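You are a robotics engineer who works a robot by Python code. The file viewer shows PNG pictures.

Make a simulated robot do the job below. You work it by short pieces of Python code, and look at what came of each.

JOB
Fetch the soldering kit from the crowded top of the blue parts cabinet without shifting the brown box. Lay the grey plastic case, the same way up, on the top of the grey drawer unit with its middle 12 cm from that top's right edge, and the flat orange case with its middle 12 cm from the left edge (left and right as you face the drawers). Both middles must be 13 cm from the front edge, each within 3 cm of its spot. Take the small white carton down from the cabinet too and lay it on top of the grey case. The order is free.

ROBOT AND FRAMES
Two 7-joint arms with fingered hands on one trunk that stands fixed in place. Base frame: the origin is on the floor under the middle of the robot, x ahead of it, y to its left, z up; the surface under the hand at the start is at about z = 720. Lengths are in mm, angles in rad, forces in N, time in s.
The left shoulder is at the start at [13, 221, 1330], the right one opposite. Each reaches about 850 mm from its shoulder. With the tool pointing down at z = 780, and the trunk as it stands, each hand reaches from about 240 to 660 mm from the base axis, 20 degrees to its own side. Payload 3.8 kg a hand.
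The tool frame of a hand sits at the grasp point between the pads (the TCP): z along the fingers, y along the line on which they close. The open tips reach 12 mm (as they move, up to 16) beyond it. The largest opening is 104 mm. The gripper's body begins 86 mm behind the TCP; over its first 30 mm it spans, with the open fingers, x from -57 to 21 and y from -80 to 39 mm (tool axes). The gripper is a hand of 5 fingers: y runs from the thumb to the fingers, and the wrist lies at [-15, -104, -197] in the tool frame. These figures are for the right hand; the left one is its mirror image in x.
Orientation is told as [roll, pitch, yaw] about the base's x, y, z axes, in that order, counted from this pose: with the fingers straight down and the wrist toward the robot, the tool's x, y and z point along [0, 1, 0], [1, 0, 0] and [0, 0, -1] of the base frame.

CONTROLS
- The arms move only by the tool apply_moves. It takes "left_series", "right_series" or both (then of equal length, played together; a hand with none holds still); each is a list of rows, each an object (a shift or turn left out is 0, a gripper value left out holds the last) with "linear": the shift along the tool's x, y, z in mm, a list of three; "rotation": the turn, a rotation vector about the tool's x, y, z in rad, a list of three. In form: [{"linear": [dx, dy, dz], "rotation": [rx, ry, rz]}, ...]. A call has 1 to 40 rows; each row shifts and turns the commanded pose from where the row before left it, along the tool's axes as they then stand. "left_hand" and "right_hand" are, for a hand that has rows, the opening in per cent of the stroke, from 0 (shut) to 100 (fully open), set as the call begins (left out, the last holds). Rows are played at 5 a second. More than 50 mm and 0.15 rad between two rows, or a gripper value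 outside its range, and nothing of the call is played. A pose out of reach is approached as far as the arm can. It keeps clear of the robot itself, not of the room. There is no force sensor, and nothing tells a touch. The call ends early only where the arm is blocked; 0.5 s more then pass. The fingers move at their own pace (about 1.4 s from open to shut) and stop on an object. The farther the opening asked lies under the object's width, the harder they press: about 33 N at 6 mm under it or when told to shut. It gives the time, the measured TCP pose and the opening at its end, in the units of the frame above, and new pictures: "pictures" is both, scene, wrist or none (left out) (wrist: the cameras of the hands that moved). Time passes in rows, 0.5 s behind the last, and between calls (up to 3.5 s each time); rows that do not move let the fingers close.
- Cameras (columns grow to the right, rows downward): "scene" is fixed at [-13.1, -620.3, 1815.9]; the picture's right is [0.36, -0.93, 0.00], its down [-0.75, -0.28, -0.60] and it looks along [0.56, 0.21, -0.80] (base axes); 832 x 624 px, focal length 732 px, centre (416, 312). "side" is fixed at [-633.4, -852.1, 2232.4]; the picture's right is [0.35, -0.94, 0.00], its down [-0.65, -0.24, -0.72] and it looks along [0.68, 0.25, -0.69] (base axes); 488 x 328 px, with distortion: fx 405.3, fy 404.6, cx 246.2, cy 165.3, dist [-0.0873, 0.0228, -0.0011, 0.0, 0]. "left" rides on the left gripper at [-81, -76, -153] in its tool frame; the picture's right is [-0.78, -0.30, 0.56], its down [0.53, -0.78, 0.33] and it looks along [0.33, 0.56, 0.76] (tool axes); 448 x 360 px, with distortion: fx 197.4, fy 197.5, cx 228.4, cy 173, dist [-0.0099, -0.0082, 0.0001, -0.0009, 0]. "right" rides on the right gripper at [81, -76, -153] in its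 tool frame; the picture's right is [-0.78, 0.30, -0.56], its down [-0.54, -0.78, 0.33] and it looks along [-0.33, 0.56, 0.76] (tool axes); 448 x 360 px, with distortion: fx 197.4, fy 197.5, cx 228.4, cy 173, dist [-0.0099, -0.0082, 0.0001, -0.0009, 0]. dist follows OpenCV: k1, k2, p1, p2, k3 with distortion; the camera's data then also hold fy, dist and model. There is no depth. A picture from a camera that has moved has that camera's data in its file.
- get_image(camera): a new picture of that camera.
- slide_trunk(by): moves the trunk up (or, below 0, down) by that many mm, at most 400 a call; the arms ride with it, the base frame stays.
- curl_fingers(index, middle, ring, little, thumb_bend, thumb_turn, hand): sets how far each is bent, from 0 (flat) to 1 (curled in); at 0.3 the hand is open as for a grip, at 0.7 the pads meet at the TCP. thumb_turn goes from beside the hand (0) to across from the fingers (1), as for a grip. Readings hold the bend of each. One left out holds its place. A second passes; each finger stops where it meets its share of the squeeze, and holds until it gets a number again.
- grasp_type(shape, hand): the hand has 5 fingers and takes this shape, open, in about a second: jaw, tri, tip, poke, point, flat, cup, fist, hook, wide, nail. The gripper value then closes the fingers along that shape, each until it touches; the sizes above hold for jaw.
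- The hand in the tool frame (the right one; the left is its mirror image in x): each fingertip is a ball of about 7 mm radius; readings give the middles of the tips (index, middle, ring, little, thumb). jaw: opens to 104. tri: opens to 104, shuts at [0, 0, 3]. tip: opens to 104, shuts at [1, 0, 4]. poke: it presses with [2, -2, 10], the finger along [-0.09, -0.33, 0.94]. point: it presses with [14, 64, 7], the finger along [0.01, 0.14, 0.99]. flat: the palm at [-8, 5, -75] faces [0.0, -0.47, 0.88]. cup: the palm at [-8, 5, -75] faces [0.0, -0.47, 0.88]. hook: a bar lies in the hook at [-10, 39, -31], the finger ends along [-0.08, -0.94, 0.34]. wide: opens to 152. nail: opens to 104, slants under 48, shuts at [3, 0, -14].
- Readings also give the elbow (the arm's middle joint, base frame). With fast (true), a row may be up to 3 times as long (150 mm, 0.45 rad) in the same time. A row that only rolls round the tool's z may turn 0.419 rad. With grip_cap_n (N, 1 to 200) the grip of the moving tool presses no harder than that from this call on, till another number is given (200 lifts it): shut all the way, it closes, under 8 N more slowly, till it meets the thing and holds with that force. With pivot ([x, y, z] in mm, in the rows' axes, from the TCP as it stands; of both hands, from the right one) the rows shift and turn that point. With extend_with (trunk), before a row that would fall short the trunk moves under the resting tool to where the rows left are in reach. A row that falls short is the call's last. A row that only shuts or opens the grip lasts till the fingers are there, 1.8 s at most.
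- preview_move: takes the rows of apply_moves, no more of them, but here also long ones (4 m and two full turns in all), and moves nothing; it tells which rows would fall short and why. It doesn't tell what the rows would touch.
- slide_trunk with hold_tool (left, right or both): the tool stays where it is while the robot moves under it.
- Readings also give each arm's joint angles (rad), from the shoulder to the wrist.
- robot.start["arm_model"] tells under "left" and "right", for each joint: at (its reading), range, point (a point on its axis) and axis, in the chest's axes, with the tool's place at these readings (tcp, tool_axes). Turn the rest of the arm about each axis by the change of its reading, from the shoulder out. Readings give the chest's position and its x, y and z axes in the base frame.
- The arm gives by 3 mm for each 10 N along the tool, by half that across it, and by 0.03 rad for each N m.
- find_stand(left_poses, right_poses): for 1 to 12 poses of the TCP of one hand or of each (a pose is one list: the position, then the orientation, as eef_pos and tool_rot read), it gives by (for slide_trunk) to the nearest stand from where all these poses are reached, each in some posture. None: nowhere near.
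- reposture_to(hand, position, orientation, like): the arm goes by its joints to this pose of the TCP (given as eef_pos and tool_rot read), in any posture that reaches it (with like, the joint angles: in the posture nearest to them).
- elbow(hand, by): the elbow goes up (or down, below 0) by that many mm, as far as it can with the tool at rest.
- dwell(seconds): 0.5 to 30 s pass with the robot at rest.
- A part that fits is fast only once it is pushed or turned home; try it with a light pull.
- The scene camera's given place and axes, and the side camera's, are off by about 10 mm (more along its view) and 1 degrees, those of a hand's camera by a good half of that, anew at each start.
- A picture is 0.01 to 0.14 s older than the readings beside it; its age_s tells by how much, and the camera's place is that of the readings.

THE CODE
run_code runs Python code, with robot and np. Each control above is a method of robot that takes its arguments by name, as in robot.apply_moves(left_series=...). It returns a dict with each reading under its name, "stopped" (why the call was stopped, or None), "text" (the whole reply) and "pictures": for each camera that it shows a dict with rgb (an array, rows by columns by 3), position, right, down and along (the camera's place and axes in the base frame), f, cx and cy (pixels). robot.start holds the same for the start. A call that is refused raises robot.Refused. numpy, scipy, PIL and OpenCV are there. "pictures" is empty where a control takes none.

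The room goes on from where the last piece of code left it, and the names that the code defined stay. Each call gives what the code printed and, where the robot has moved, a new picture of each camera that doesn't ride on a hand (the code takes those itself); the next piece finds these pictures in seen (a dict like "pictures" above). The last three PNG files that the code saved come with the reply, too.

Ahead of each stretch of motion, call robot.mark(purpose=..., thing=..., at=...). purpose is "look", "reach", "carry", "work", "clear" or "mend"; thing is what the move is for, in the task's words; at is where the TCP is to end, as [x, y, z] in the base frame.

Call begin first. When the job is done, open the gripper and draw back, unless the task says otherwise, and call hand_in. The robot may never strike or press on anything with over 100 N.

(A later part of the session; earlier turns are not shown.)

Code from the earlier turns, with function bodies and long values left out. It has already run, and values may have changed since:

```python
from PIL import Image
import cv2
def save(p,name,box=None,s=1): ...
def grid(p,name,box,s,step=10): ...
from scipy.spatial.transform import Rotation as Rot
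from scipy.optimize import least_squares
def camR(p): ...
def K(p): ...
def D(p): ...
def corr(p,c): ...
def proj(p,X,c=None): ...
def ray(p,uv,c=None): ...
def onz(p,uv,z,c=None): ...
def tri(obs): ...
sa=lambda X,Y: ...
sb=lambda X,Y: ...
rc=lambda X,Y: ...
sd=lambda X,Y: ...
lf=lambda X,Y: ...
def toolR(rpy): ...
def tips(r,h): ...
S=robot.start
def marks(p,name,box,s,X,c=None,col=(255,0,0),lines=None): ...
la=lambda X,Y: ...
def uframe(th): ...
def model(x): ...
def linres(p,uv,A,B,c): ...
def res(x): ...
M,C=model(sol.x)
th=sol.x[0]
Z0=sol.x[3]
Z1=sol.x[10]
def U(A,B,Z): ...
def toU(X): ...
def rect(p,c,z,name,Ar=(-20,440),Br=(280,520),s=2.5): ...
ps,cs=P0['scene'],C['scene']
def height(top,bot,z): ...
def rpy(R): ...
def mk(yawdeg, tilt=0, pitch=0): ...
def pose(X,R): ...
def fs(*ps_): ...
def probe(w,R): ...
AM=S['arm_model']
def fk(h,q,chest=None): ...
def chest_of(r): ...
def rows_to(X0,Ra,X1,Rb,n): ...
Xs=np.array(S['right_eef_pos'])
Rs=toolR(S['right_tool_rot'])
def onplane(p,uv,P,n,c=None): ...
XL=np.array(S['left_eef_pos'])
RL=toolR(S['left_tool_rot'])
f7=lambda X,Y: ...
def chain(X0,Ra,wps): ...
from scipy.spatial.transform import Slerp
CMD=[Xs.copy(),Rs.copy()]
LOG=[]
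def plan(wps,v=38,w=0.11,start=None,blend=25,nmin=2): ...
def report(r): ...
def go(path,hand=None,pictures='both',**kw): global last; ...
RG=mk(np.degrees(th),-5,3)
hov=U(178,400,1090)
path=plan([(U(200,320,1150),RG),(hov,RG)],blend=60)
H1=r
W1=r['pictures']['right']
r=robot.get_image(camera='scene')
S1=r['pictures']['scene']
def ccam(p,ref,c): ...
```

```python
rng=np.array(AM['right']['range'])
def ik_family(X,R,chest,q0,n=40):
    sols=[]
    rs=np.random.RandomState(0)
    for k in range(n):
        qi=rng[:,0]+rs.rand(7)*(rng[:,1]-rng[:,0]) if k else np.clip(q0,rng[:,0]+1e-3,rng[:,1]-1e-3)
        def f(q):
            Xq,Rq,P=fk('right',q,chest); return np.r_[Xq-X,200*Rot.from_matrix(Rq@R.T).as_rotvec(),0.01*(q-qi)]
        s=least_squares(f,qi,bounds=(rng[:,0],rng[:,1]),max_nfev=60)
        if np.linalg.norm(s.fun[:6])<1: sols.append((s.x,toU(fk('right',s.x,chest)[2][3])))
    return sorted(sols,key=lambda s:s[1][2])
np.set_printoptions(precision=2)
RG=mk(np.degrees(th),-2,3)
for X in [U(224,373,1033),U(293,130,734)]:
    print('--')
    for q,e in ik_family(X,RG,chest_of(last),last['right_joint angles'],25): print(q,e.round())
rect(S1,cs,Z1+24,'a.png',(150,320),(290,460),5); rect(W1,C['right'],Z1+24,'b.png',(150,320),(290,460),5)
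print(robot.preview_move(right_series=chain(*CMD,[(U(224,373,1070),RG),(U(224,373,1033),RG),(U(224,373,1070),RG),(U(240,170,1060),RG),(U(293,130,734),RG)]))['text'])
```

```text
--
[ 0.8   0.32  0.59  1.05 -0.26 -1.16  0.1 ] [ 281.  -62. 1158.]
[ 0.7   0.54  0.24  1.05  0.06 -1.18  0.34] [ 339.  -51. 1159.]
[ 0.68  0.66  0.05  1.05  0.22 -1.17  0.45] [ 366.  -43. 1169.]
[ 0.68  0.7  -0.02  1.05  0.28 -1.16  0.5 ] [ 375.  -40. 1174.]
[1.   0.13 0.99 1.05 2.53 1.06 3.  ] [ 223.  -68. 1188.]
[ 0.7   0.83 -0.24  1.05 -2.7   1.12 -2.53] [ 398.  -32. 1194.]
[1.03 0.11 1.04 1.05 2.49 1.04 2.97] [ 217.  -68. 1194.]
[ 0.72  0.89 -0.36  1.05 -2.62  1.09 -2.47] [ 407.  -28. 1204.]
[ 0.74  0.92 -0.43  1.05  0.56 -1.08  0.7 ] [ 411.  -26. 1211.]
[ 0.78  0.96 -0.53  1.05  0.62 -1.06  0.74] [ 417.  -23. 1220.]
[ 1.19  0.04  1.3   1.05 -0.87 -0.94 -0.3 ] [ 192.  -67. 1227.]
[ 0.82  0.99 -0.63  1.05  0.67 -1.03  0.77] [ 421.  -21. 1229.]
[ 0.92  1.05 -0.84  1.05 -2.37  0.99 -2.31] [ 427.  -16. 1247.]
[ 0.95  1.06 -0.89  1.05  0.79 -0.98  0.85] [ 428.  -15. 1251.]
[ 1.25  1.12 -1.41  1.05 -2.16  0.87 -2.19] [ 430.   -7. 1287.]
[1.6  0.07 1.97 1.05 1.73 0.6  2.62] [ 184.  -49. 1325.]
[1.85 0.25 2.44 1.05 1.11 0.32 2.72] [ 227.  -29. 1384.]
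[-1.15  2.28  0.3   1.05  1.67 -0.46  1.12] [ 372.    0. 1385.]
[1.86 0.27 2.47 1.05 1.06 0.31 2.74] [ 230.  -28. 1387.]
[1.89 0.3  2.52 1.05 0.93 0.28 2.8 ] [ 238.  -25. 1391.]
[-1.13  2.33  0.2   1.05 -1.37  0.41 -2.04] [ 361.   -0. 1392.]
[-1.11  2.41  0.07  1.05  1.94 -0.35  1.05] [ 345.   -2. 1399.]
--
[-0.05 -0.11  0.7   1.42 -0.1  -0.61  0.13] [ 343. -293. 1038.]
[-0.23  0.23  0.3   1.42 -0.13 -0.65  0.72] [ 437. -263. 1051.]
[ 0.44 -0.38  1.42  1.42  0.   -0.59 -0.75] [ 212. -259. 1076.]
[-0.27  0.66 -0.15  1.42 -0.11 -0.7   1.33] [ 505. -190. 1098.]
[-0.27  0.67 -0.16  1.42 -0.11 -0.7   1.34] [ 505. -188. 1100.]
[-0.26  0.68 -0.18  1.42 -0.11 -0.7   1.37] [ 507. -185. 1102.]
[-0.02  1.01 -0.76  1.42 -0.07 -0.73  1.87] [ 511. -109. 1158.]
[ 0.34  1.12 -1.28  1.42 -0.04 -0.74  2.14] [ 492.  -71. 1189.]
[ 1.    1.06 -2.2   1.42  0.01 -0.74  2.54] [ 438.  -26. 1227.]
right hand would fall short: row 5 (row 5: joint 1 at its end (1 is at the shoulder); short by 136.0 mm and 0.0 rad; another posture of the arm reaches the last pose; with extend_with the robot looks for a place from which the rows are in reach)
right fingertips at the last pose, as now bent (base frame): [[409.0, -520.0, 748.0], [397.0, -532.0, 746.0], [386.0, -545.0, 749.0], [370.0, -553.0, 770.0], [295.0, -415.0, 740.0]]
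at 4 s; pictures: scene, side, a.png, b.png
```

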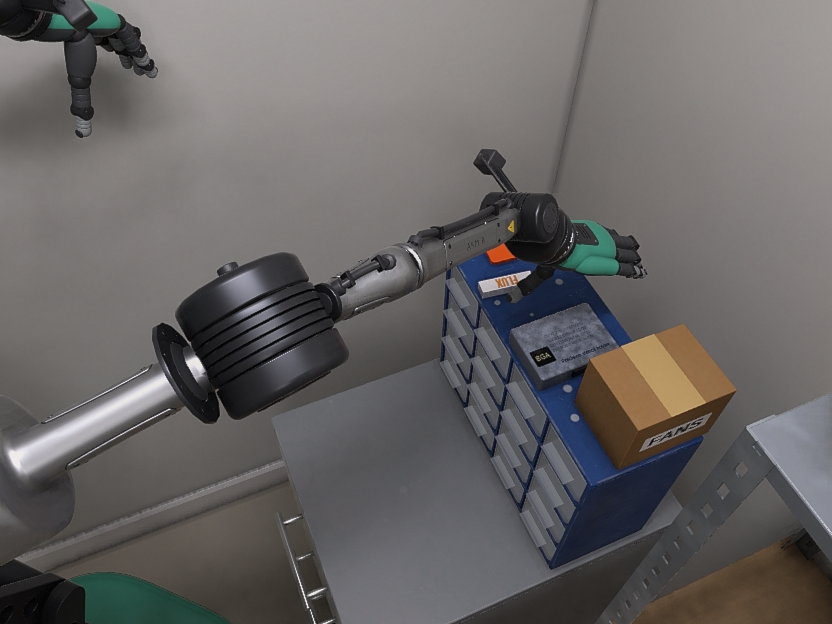

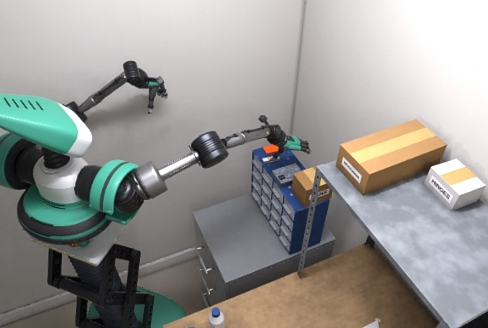

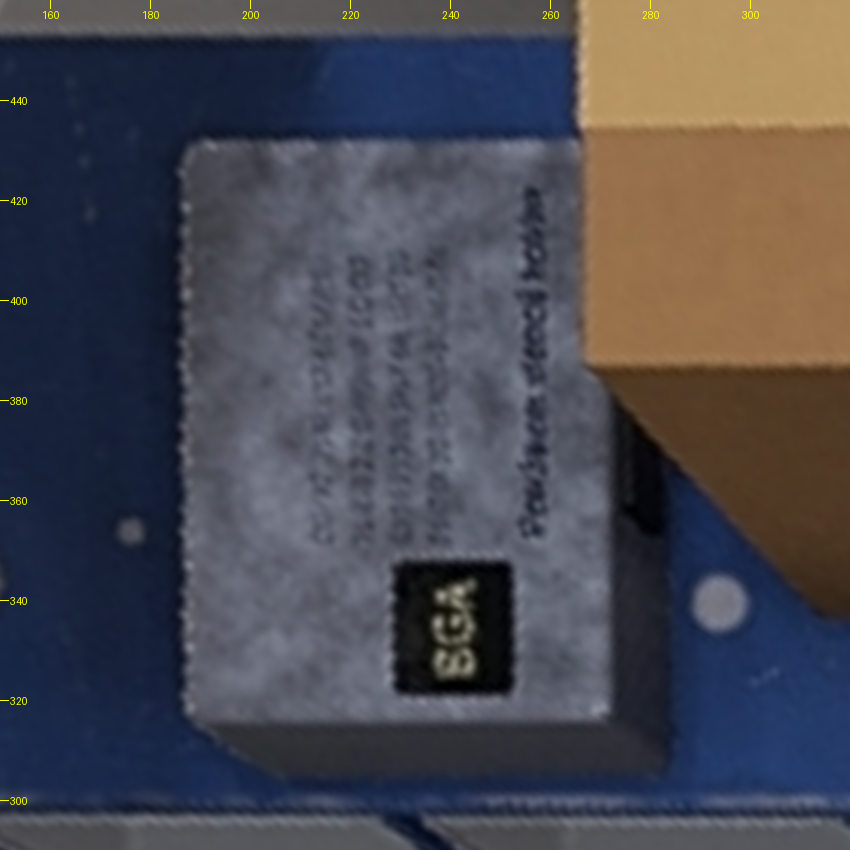

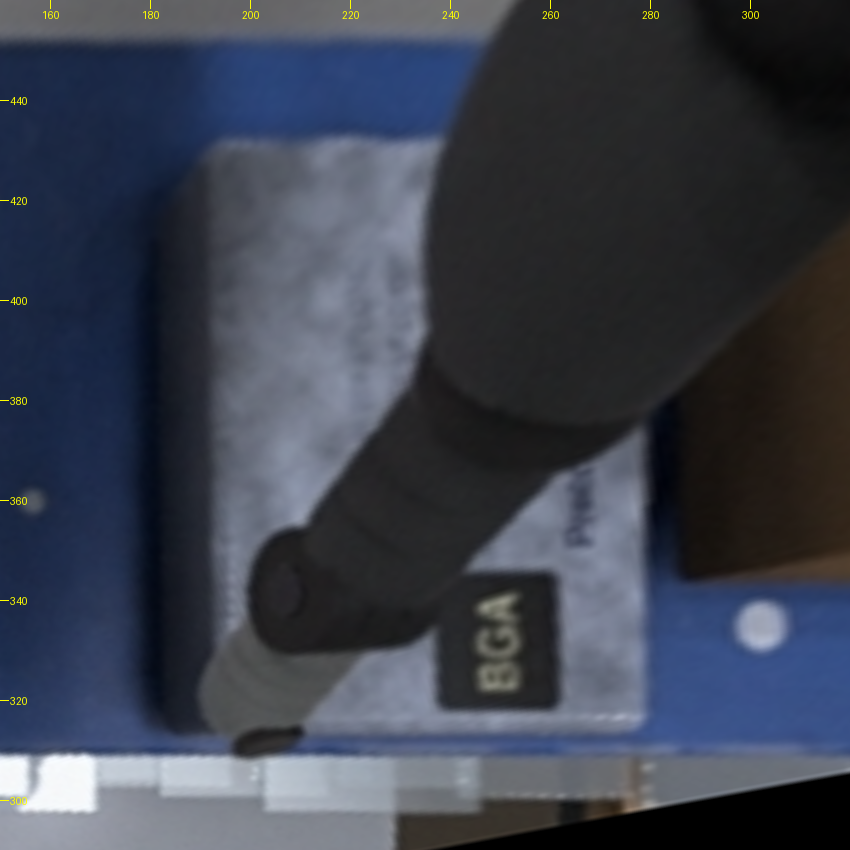

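```python
RG=mk(np.degrees(th),-2,3)
G=U(226,372,1036)
pre=[(U(226,372,1075),RG),(G,RG)]
def tryp(wps,label):
    p1=plan(pre,v=45); p2=plan(wps,start=[G,RG],v=45,blend=50)
    full=p1[1::2]+[p1[-1]]+p2
    rows=chain(*CMD,full)
    t=robot.preview_move(right_series=rows[:40])['text'].split('\n')[0]
    print(label,len(rows),len(full)-len(p2),t[:200])
for A,B,Z in [(293,130,1080),(293,130,1150),(293,80,1100),(293,40,1100),(340,130,1080),(340,80,1100),(293,130,1220),(260,100,1100),(220,80,1100),(380,100,1100),(293,0,1050)]:
    tryp([(U(226,365,1085),RG),(U(A,B,Z),RG),(U(293,130,900),RG),(U(293,130,740),RG)],(A,B,Z))
```

```text
(293, 130, 1080) 20 3 every row is in reach
(293, 130, 1150) 22 3 every row is in reach
(293, 80, 1100) 22 3 every row is in reach
(293, 40, 1100) 23 3 right hand would fall short: row 13 (row 13: joint 4 at its end (1 is at the shoulder); short by 12.0 mm and 0.0 rad; another posture of the arm reaches the last pose; with extend_with the robot looks
(340, 130, 1080) 20 3 every row is in reach
(340, 80, 1100) 22 3 every row is in reach
(293, 130, 1220) 24 3 every row is in reach
(260, 100, 1100) 21 3 every row is in reach
(220, 80, 1100) 22 3 every row is in reach
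(380, 100, 1100) 22 3 every row is in reach
(293, 0, 1050) 23 3 right hand would fall short: row 13, 14 (row 13: joint 4 at its end (1 is at the shoulder); short by 25.0 mm and 0.0 rad; another posture of the arm reaches the last pose; with extend_with the robot l
at 4 s; pictures: scene, side
```

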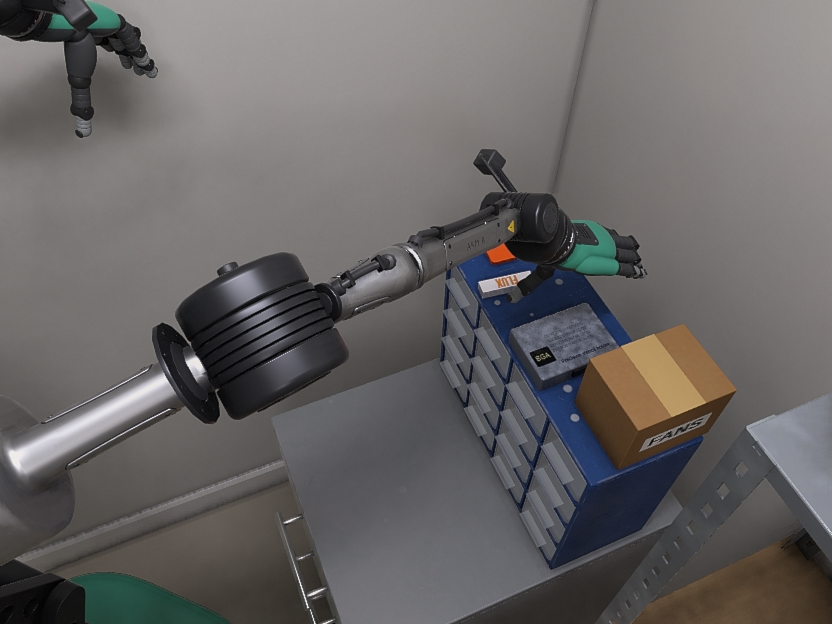

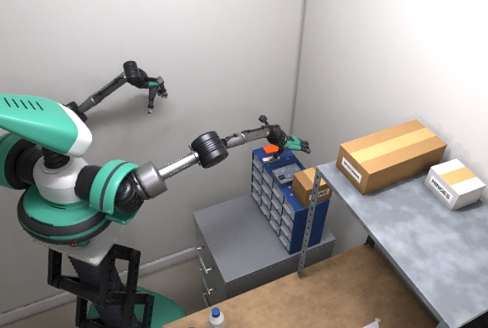

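```python
np.set_printoptions(precision=1)
G=U(224,373,1031)
robot.mark(purpose='reach',thing='grey plastic case',at=G.tolist())
r=go(plan([(U(224,373,1078),RG),(G,RG)],v=20,blend=15))
H2=r
save(r['pictures']['right'],'a.png',s=2.5)
S2=robot.get_image(camera='scene')['pictures']['scene']
grid(S2,'b.png',(470,230,690,430),5)
```

```text
t 6.2 stopped None TCP(U) [ 221.1  370.5 1030.6] err(U) [-2.9 -2.5 -0.4] rot err deg [-0.  -0.1  0.2] w 140.4 wide
 bend [0.19, 0.2, 0.18, 0.06, 0.0, 1.0] elbow(U) [ 347.1    0.3 1398.5] q [-1.101, 2.389, 0.098, 1.066, 1.862, -0.367, 1.103] chest [-27.0, -0.2, 1328.5]
 tips tool [[5.9, 77.0, -8.7], [-11.4, 76.0, -8.5], [-27.4, 77.9, -11.0], [-44.5, 73.4, -32.9], [-0.9, -78.3, -9.8]]
 tips(U) [[215.4, 446.9, 1043.6], [232.7, 446.0, 1042.8], [248.8, 447.8, 1044.8], [266.7, 442.2, 1065.8], [222.5, 291.8, 1036.1]]
at 6 s; pictures: scene, side, a.png, b.png
```

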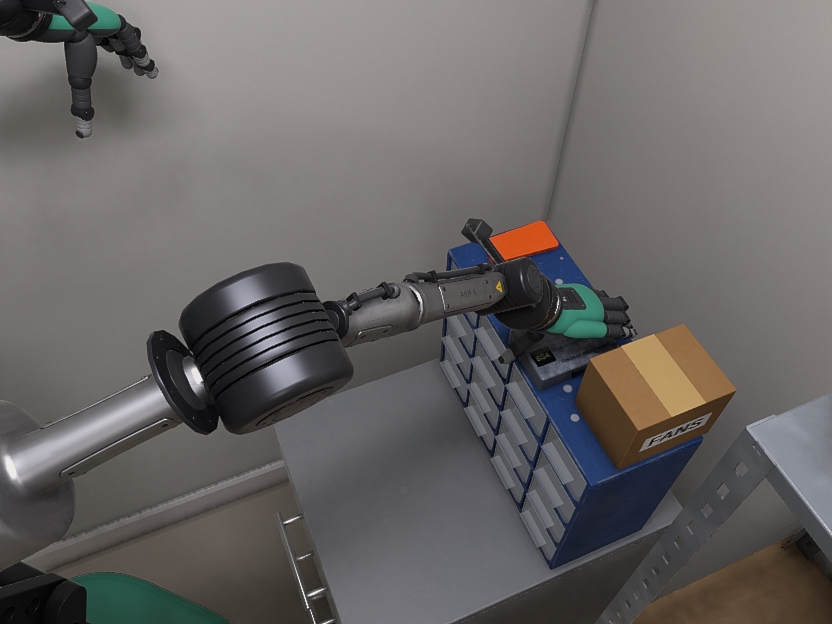

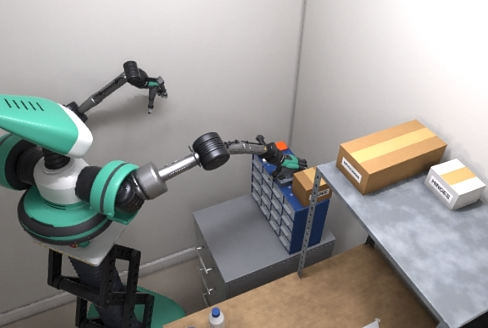

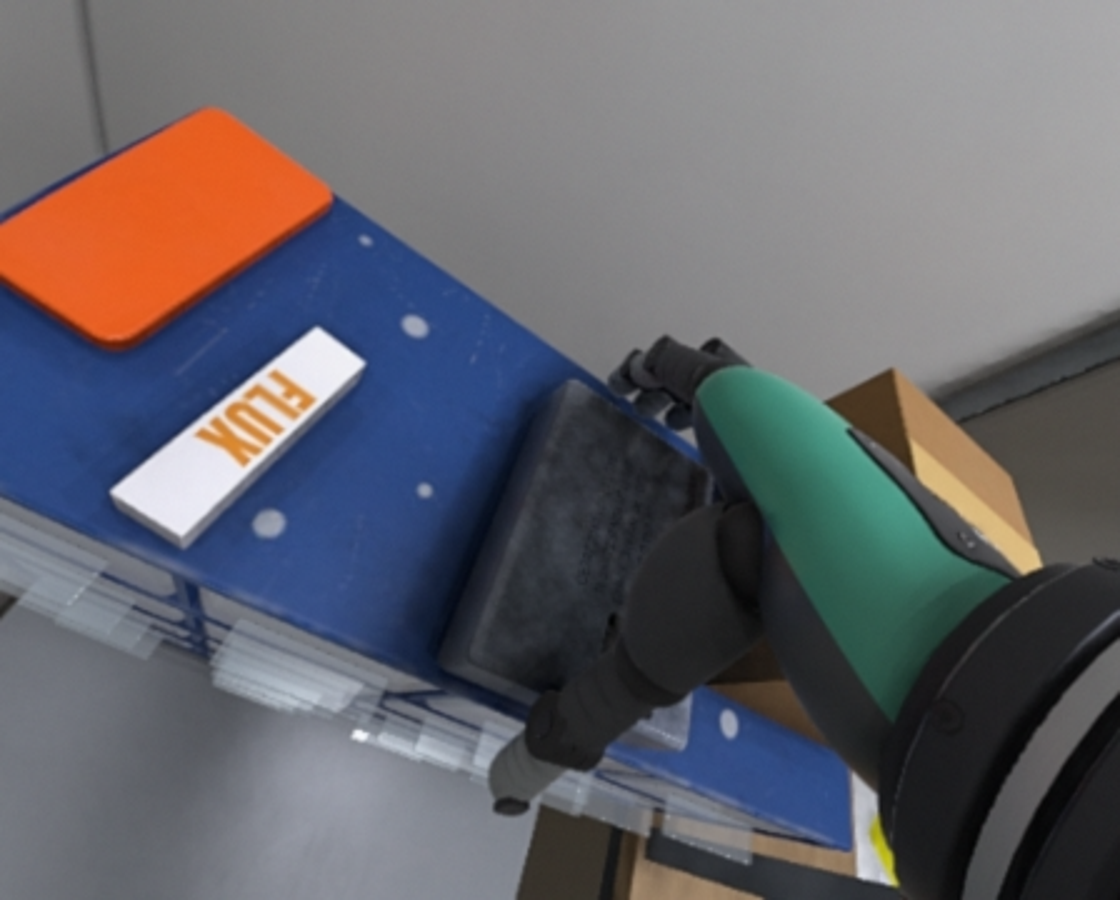

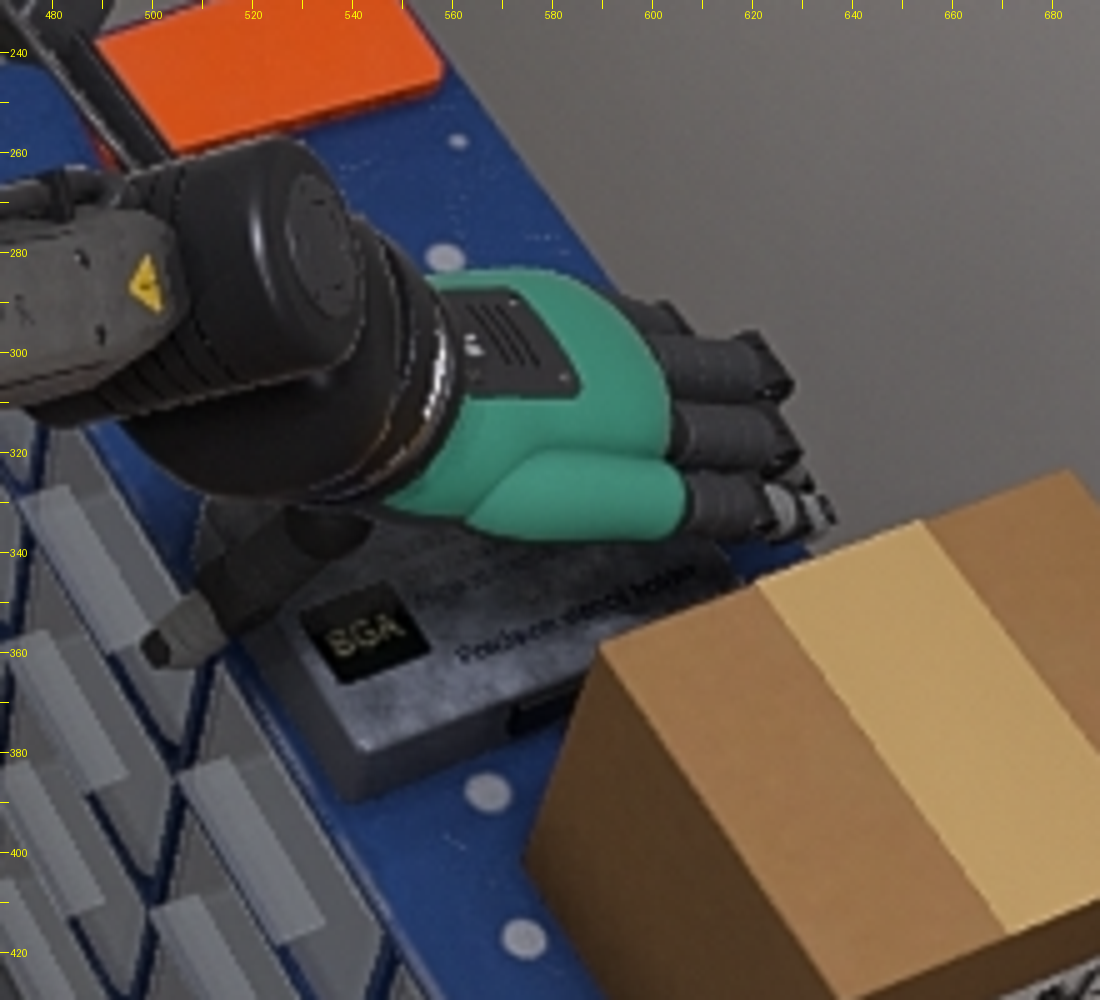

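```python
def grip(pct,n=1,**kw):
    global last
    r=robot.apply_moves(right_series=[{'linear':[0,0,0],'rotation':[0,0,0]}]*n,right_hand=pct,pictures='both',**kw); last=r; LOG.append(r); report(r); return r
r=grip(68,grip_cap_n=18)
print(r['text'][:300])
H3=r
save(r['pictures']['right'],'a.png',s=2.5)
grid(r['pictures']['scene'],'b.png',(470,230,690,430),5)
```

```text
t 7.3 stopped None TCP(U) [ 221.   371.2 1032. ] err(U) [-3.  -1.8  1. ] rot err deg [-0.2  0.1  0.1] w 121.2 wide
 bend [0.27, 0.27, 0.28, 0.28, 0.0, 1.0] elbow(U) [ 349.5   -0.4 1400. ] q [-1.1, 2.389, 0.098, 1.068, 1.862, -0.368, 1.1] chest [-27.2, 0.1, 1328.5]
 tips tool [[6.0, 64.6, -1.1], [-10.5, 63.6, 1.2], [-27.8, 62.7, -1.0], [-43.2, 58.9, -20.3], [0.2, -67.4, -4.5]]
 tips(U) [[215.0, 435.7, 1036.8], [231.4, 434.8, 1033.9], [248.8, 433.9, 1035.5], [264.8, 429.0, 1054.1], [221.0, 303.7, 1032.9]]
t: 7.3
left_eef_pos: [511.8, -44.6, 1298.0]
left_tool_rot: [-0.001, 0.0, 0.0]
left_gripper_width: 103.6
left_shape: jaw
left_bend: [0.3, 0.3, 0.3, 0.3, 0.3, 0.97]
left_fingertips: [[-6.3, 57.4, 2.6], [11.6, 59.9, 4.4], [27.4, 60.0, 0.3], [42.6, 57.1, -19.3], [0.1, -59.3, 2.2]]
left_joint angles: [1.
at 7 s; pictures: scene, side, a.png, b.png
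```

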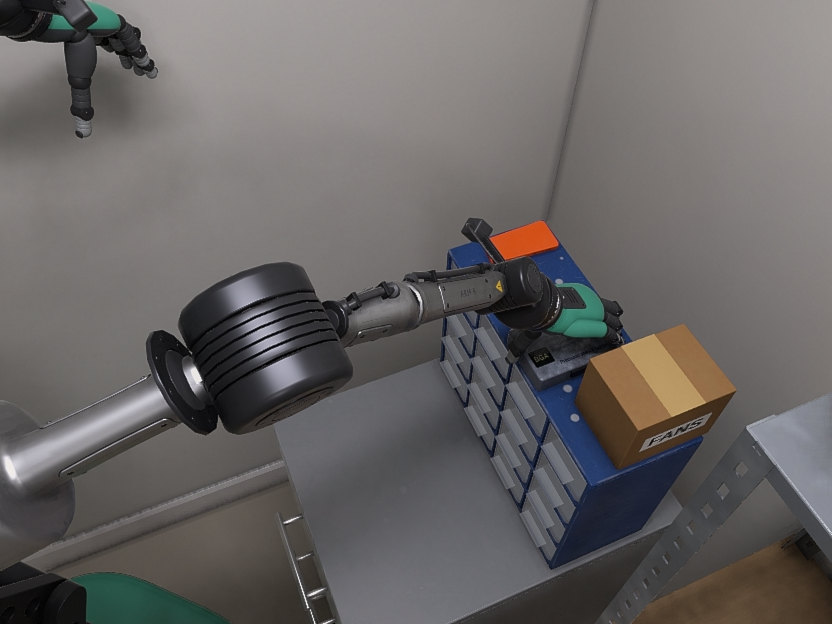

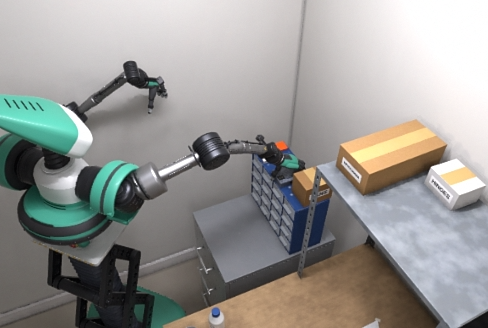

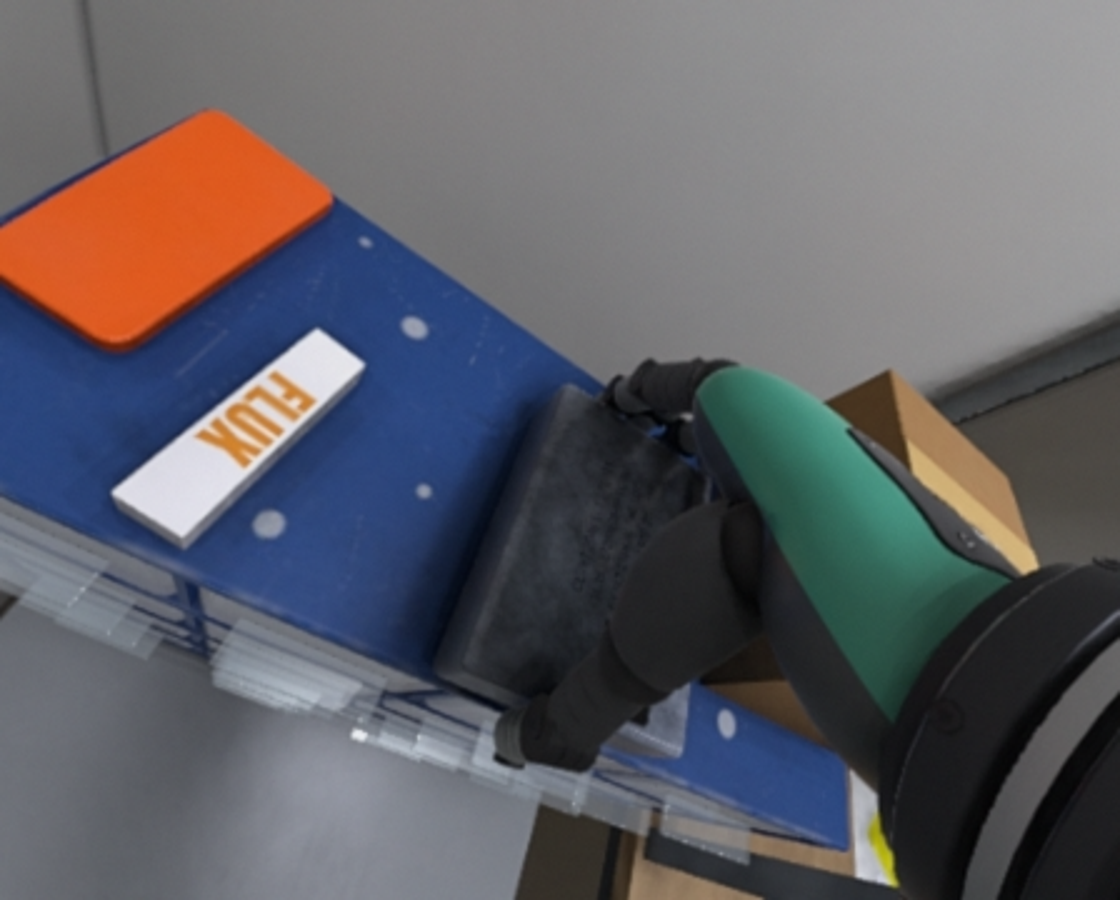

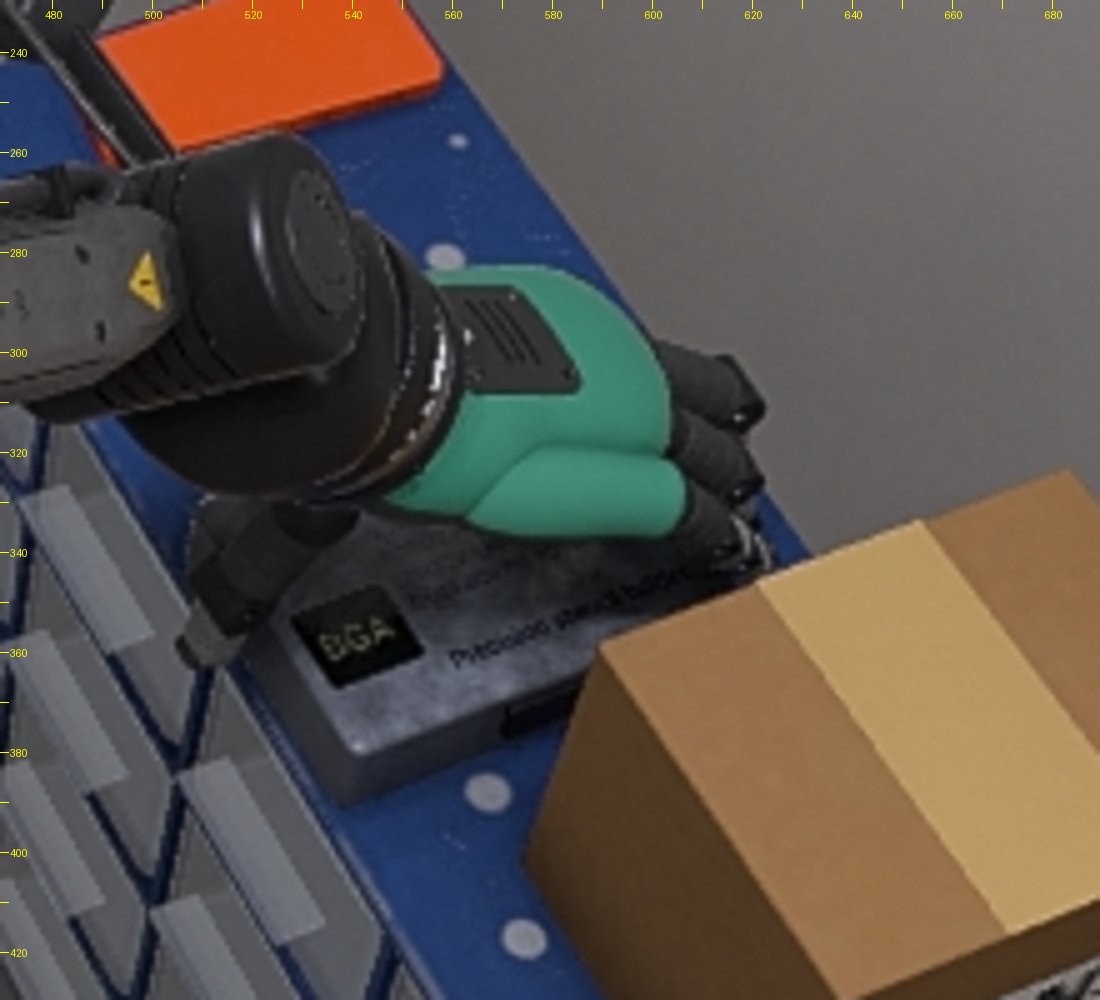

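```python
robot.mark(purpose='carry',thing='grey plastic case',at=U(290,130,734).tolist())
r=go(plan([(U(223,371,1062),RG)],v=12))
H4=r
a=H3['pictures']['right']['rgb'];b=r['pictures']['right']['rgb']
Image.fromarray(np.hstack([a[120:340,150:320],b[120:340,150:320]])).resize((1360,880),Image.BICUBIC).save('a.png')
grid(r['pictures']['scene'],'b.png',(470,230,690,430),5)
```

```text
t 8.8 stopped None TCP(U) [ 221.8  370.3 1062.4] err(U) [-1.2 -0.7  0.4] rot err deg [-0.1 -0.2  0.1] w 112.9 wide
 bend [0.27, 0.28, 0.28, 0.32, 0.19, 0.96] elbow(U) [ 362.6   -8.5 1415.6] q [-1.002, 2.37, 0.091, 1.114, 1.854, -0.421, 1.068] chest [-26.6, -0.5, 1328.5]
 tips tool [[6.0, 64.6, -1.1], [-11.6, 61.5, 1.5], [-27.8, 62.7, -1.0], [-42.2, 57.3, -19.4], [0.7, -64.8, -2.1]]
 tips(U) [[215.8, 434.7, 1067.3], [233.3, 431.8, 1063.9], [249.6, 432.9, 1065.8], [264.6, 426.6, 1083.4], [221.2, 305.5, 1061.0]]
at 9 s; pictures: scene, side, a.png, b.png
```

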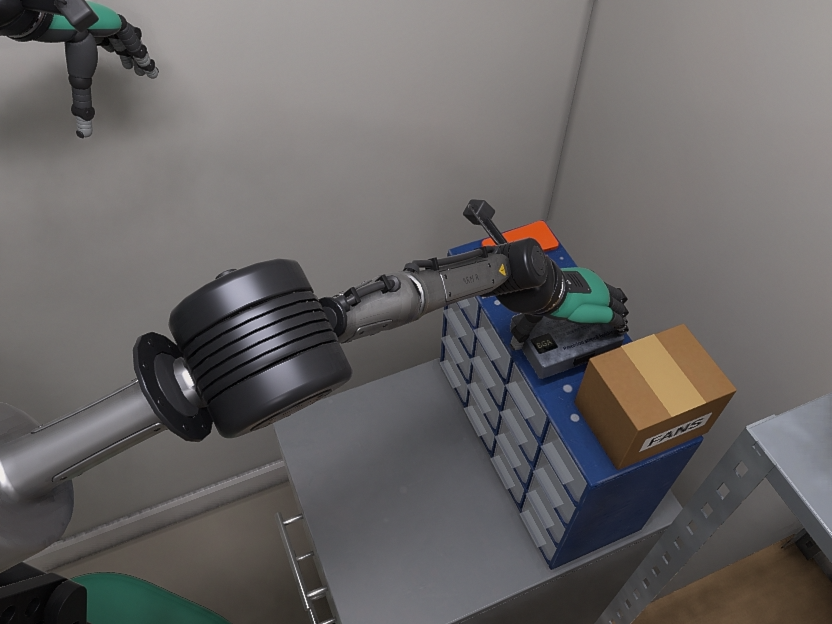

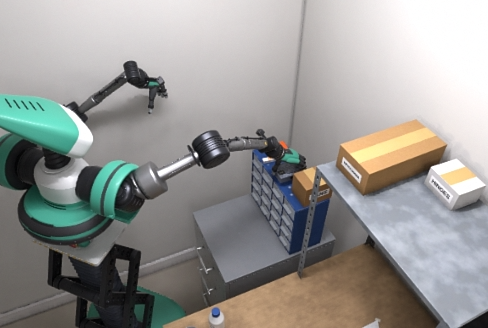

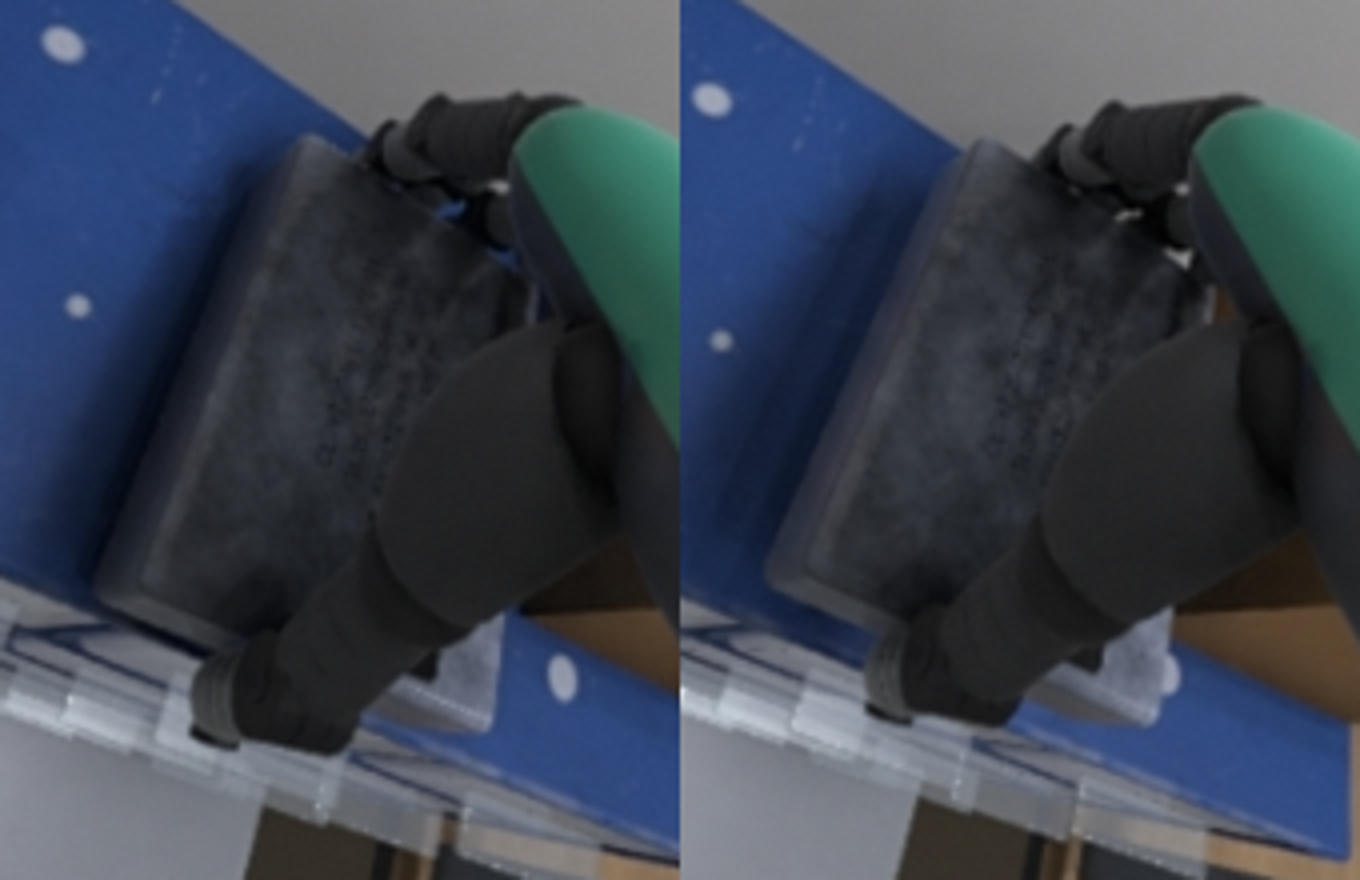

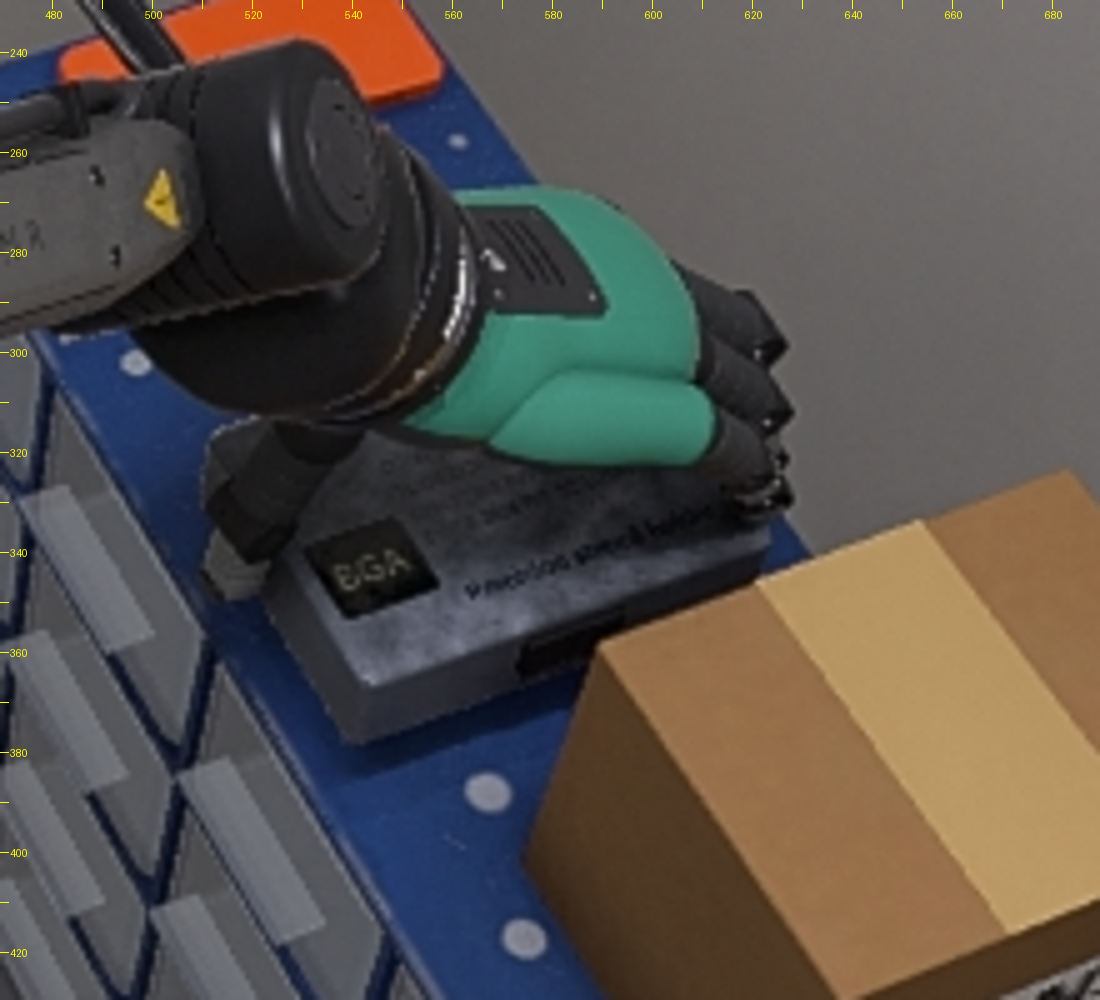

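```python
r=robot.dwell(seconds=1.0); report(r)
W5=robot.get_image(camera='right')['pictures']['right']; S5=robot.get_image(camera='scene')['pictures']['scene']
a=H4['pictures']['right']['rgb'];b=W5['rgb']
Image.fromarray(np.hstack([a[120:340,150:320],b[120:340,150:320]])).resize((1360,880),Image.BICUBIC).save('a.png')
grid(S5,'b.png',(470,230,690,430),5)
def shift(a,b,box):
    x0,y0,x1,y1=box; g=lambda i:cv2.cvtColor(i,cv2.COLOR_RGB2GRAY).astype(np.float32)
    wm=np.array([[1,0,x0],[0,1,y0]],np.float32)
    cc,wm=cv2.findTransformECC(g(a)[y0:y1,x0:x1].copy(),g(b),wm,cv2.MOTION_TRANSLATION)
    return round(cc,3),(wm[:,2]-[x0,y0]).round(2).tolist()
print(shift(H4['pictures']['scene']['rgb'],S5['rgb'],(528,332,560,380)),shift(a,b,(255,280,275,303)),shift(a,b,(168,245,195,275)))
```

```text
t 9.8 stopped None TCP(U) [ 221.8  370.3 1062.3] err(U) [-1.2 -0.7  0.3] rot err deg [-0.1 -0.2  0.1] w 113.1 wide
 bend [0.27, 0.28, 0.28, 0.33, 0.38, 0.96] elbow(U) [ 362.6   -8.5 1415.6] q [-1.002, 2.37, 0.091, 1.112, 1.854, -0.421, 1.068] chest [-26.5, -0.5, 1328.5]
 tips tool [[6.0, 64.6, -1.1], [-11.6, 61.5, 1.5], [-27.9, 62.0, -0.4], [-43.1, 56.1, -19.1], [0.5, -63.5, -0.9]]
 tips(U) [[215.8, 434.7, 1067.2], [233.3, 431.8, 1063.8], [249.6, 432.3, 1065.1], [265.5, 425.4, 1082.9], [221.3, 306.9, 1059.7]]
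(0.996, [0.27, 0.29]) (0.975, [-0.2, -0.06]) (0.994, [0.4, -0.4])
at 10 s; pictures: scene, side, a.png, b.png
```

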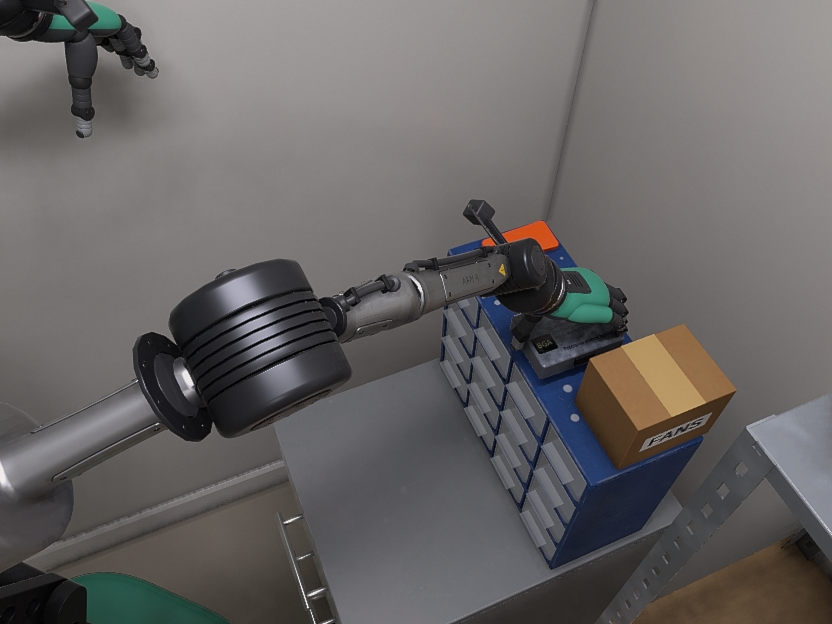

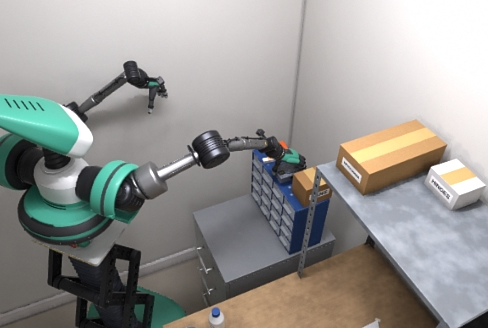

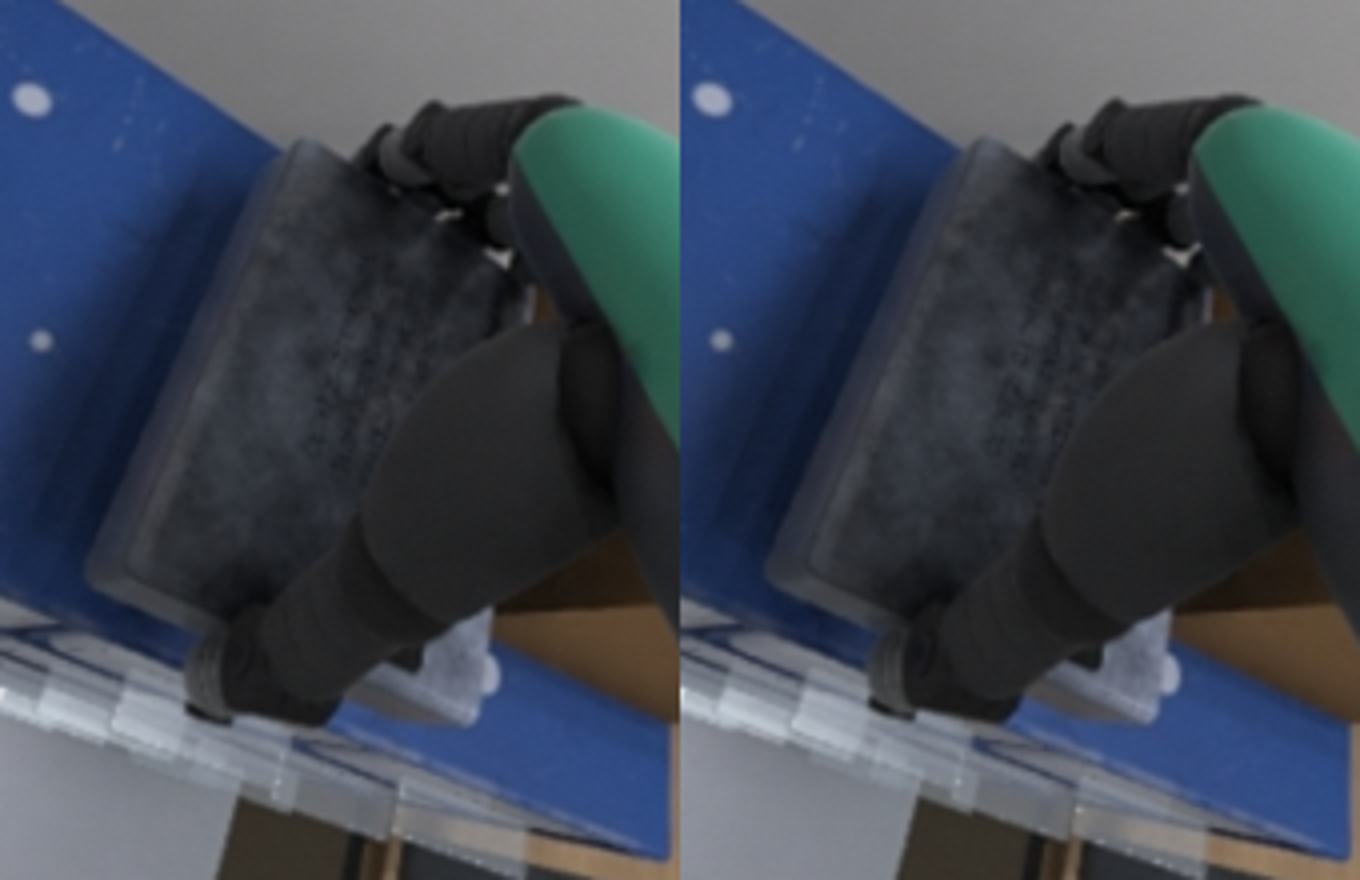

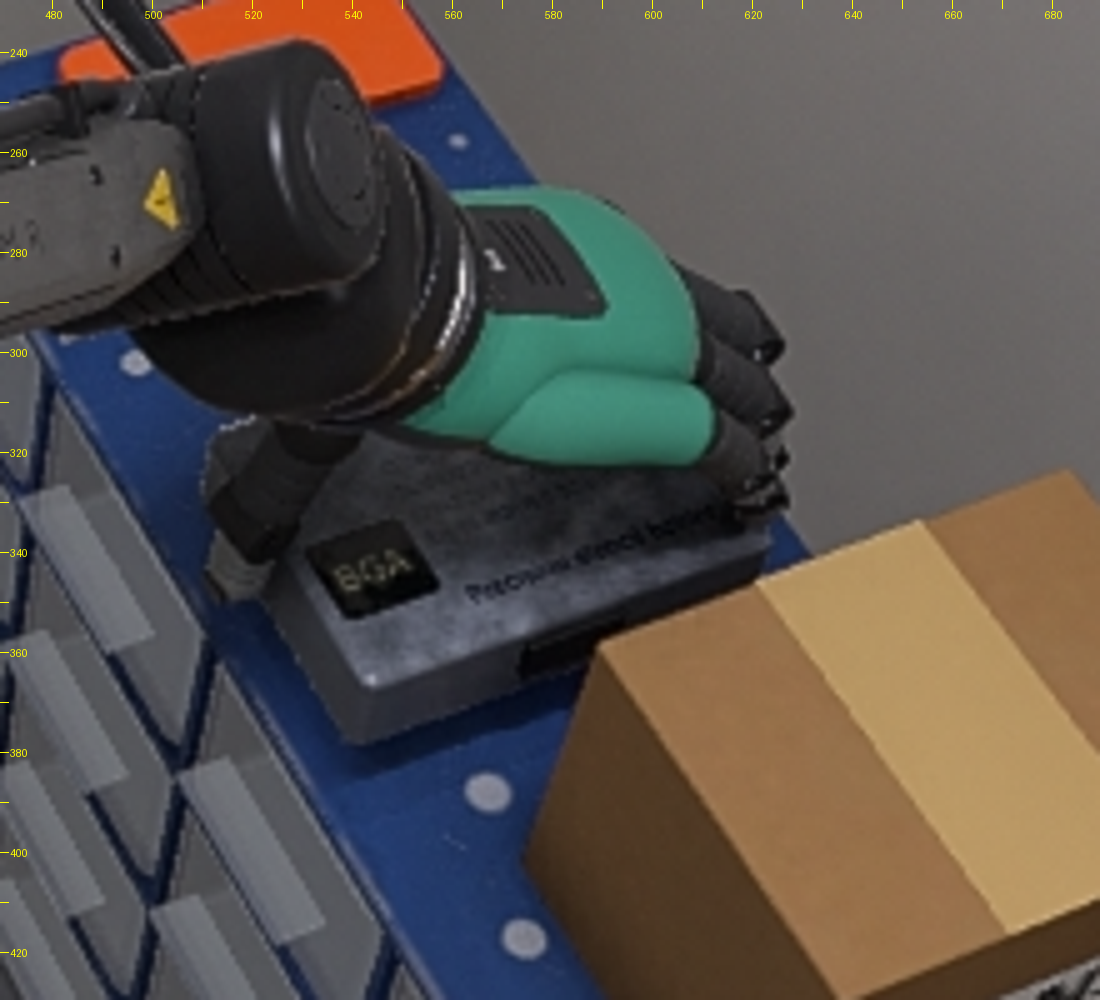

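```python
RP=mk(np.degrees(th),1,3)
path=plan([(U(226,340,1085),RG),(U(236,270,1090),RG),(U(290,130,1085),RP),(U(290,130,752),RP)],v=30,blend=45); print(len(path))
r=go(path)
H6=r
save(r['pictures']['right'],'a.png',s=2.5)
rect(r['pictures']['scene'],cs,Z0,'b.png',(-30,450),(-30,330),2.2)
```

```text
23
t 14.9 stopped None TCP(U) [290.4 131.8 751.3] err(U) [ 0.4  1.8 -0.7] rot err deg [-0.   0.   0.3] w 113.8 wide
 bend [0.28, 0.29, 0.29, 0.34, 0.19, 0.96] elbow(U) [ 520.  -133.9 1137.5] q [-0.176, 0.911, -0.452, 1.506, -0.045, -0.822, 1.59] chest [-26.7, 0.4, 1330.0]
 tips tool [[6.0, 63.8, 0.2], [-11.2, 62.1, 2.2], [-27.6, 61.8, 0.4], [-42.8, 53.8, -17.3], [1.5, -63.1, -0.3]]
 tips(U) [[284.0, 195.5, 754.3], [301.3, 194.0, 752.5], [317.6, 193.7, 754.6], [332.6, 184.8, 772.1], [289.2, 68.8, 748.3]]
at 15 s; pictures: scene, side, a.png, b.png
```

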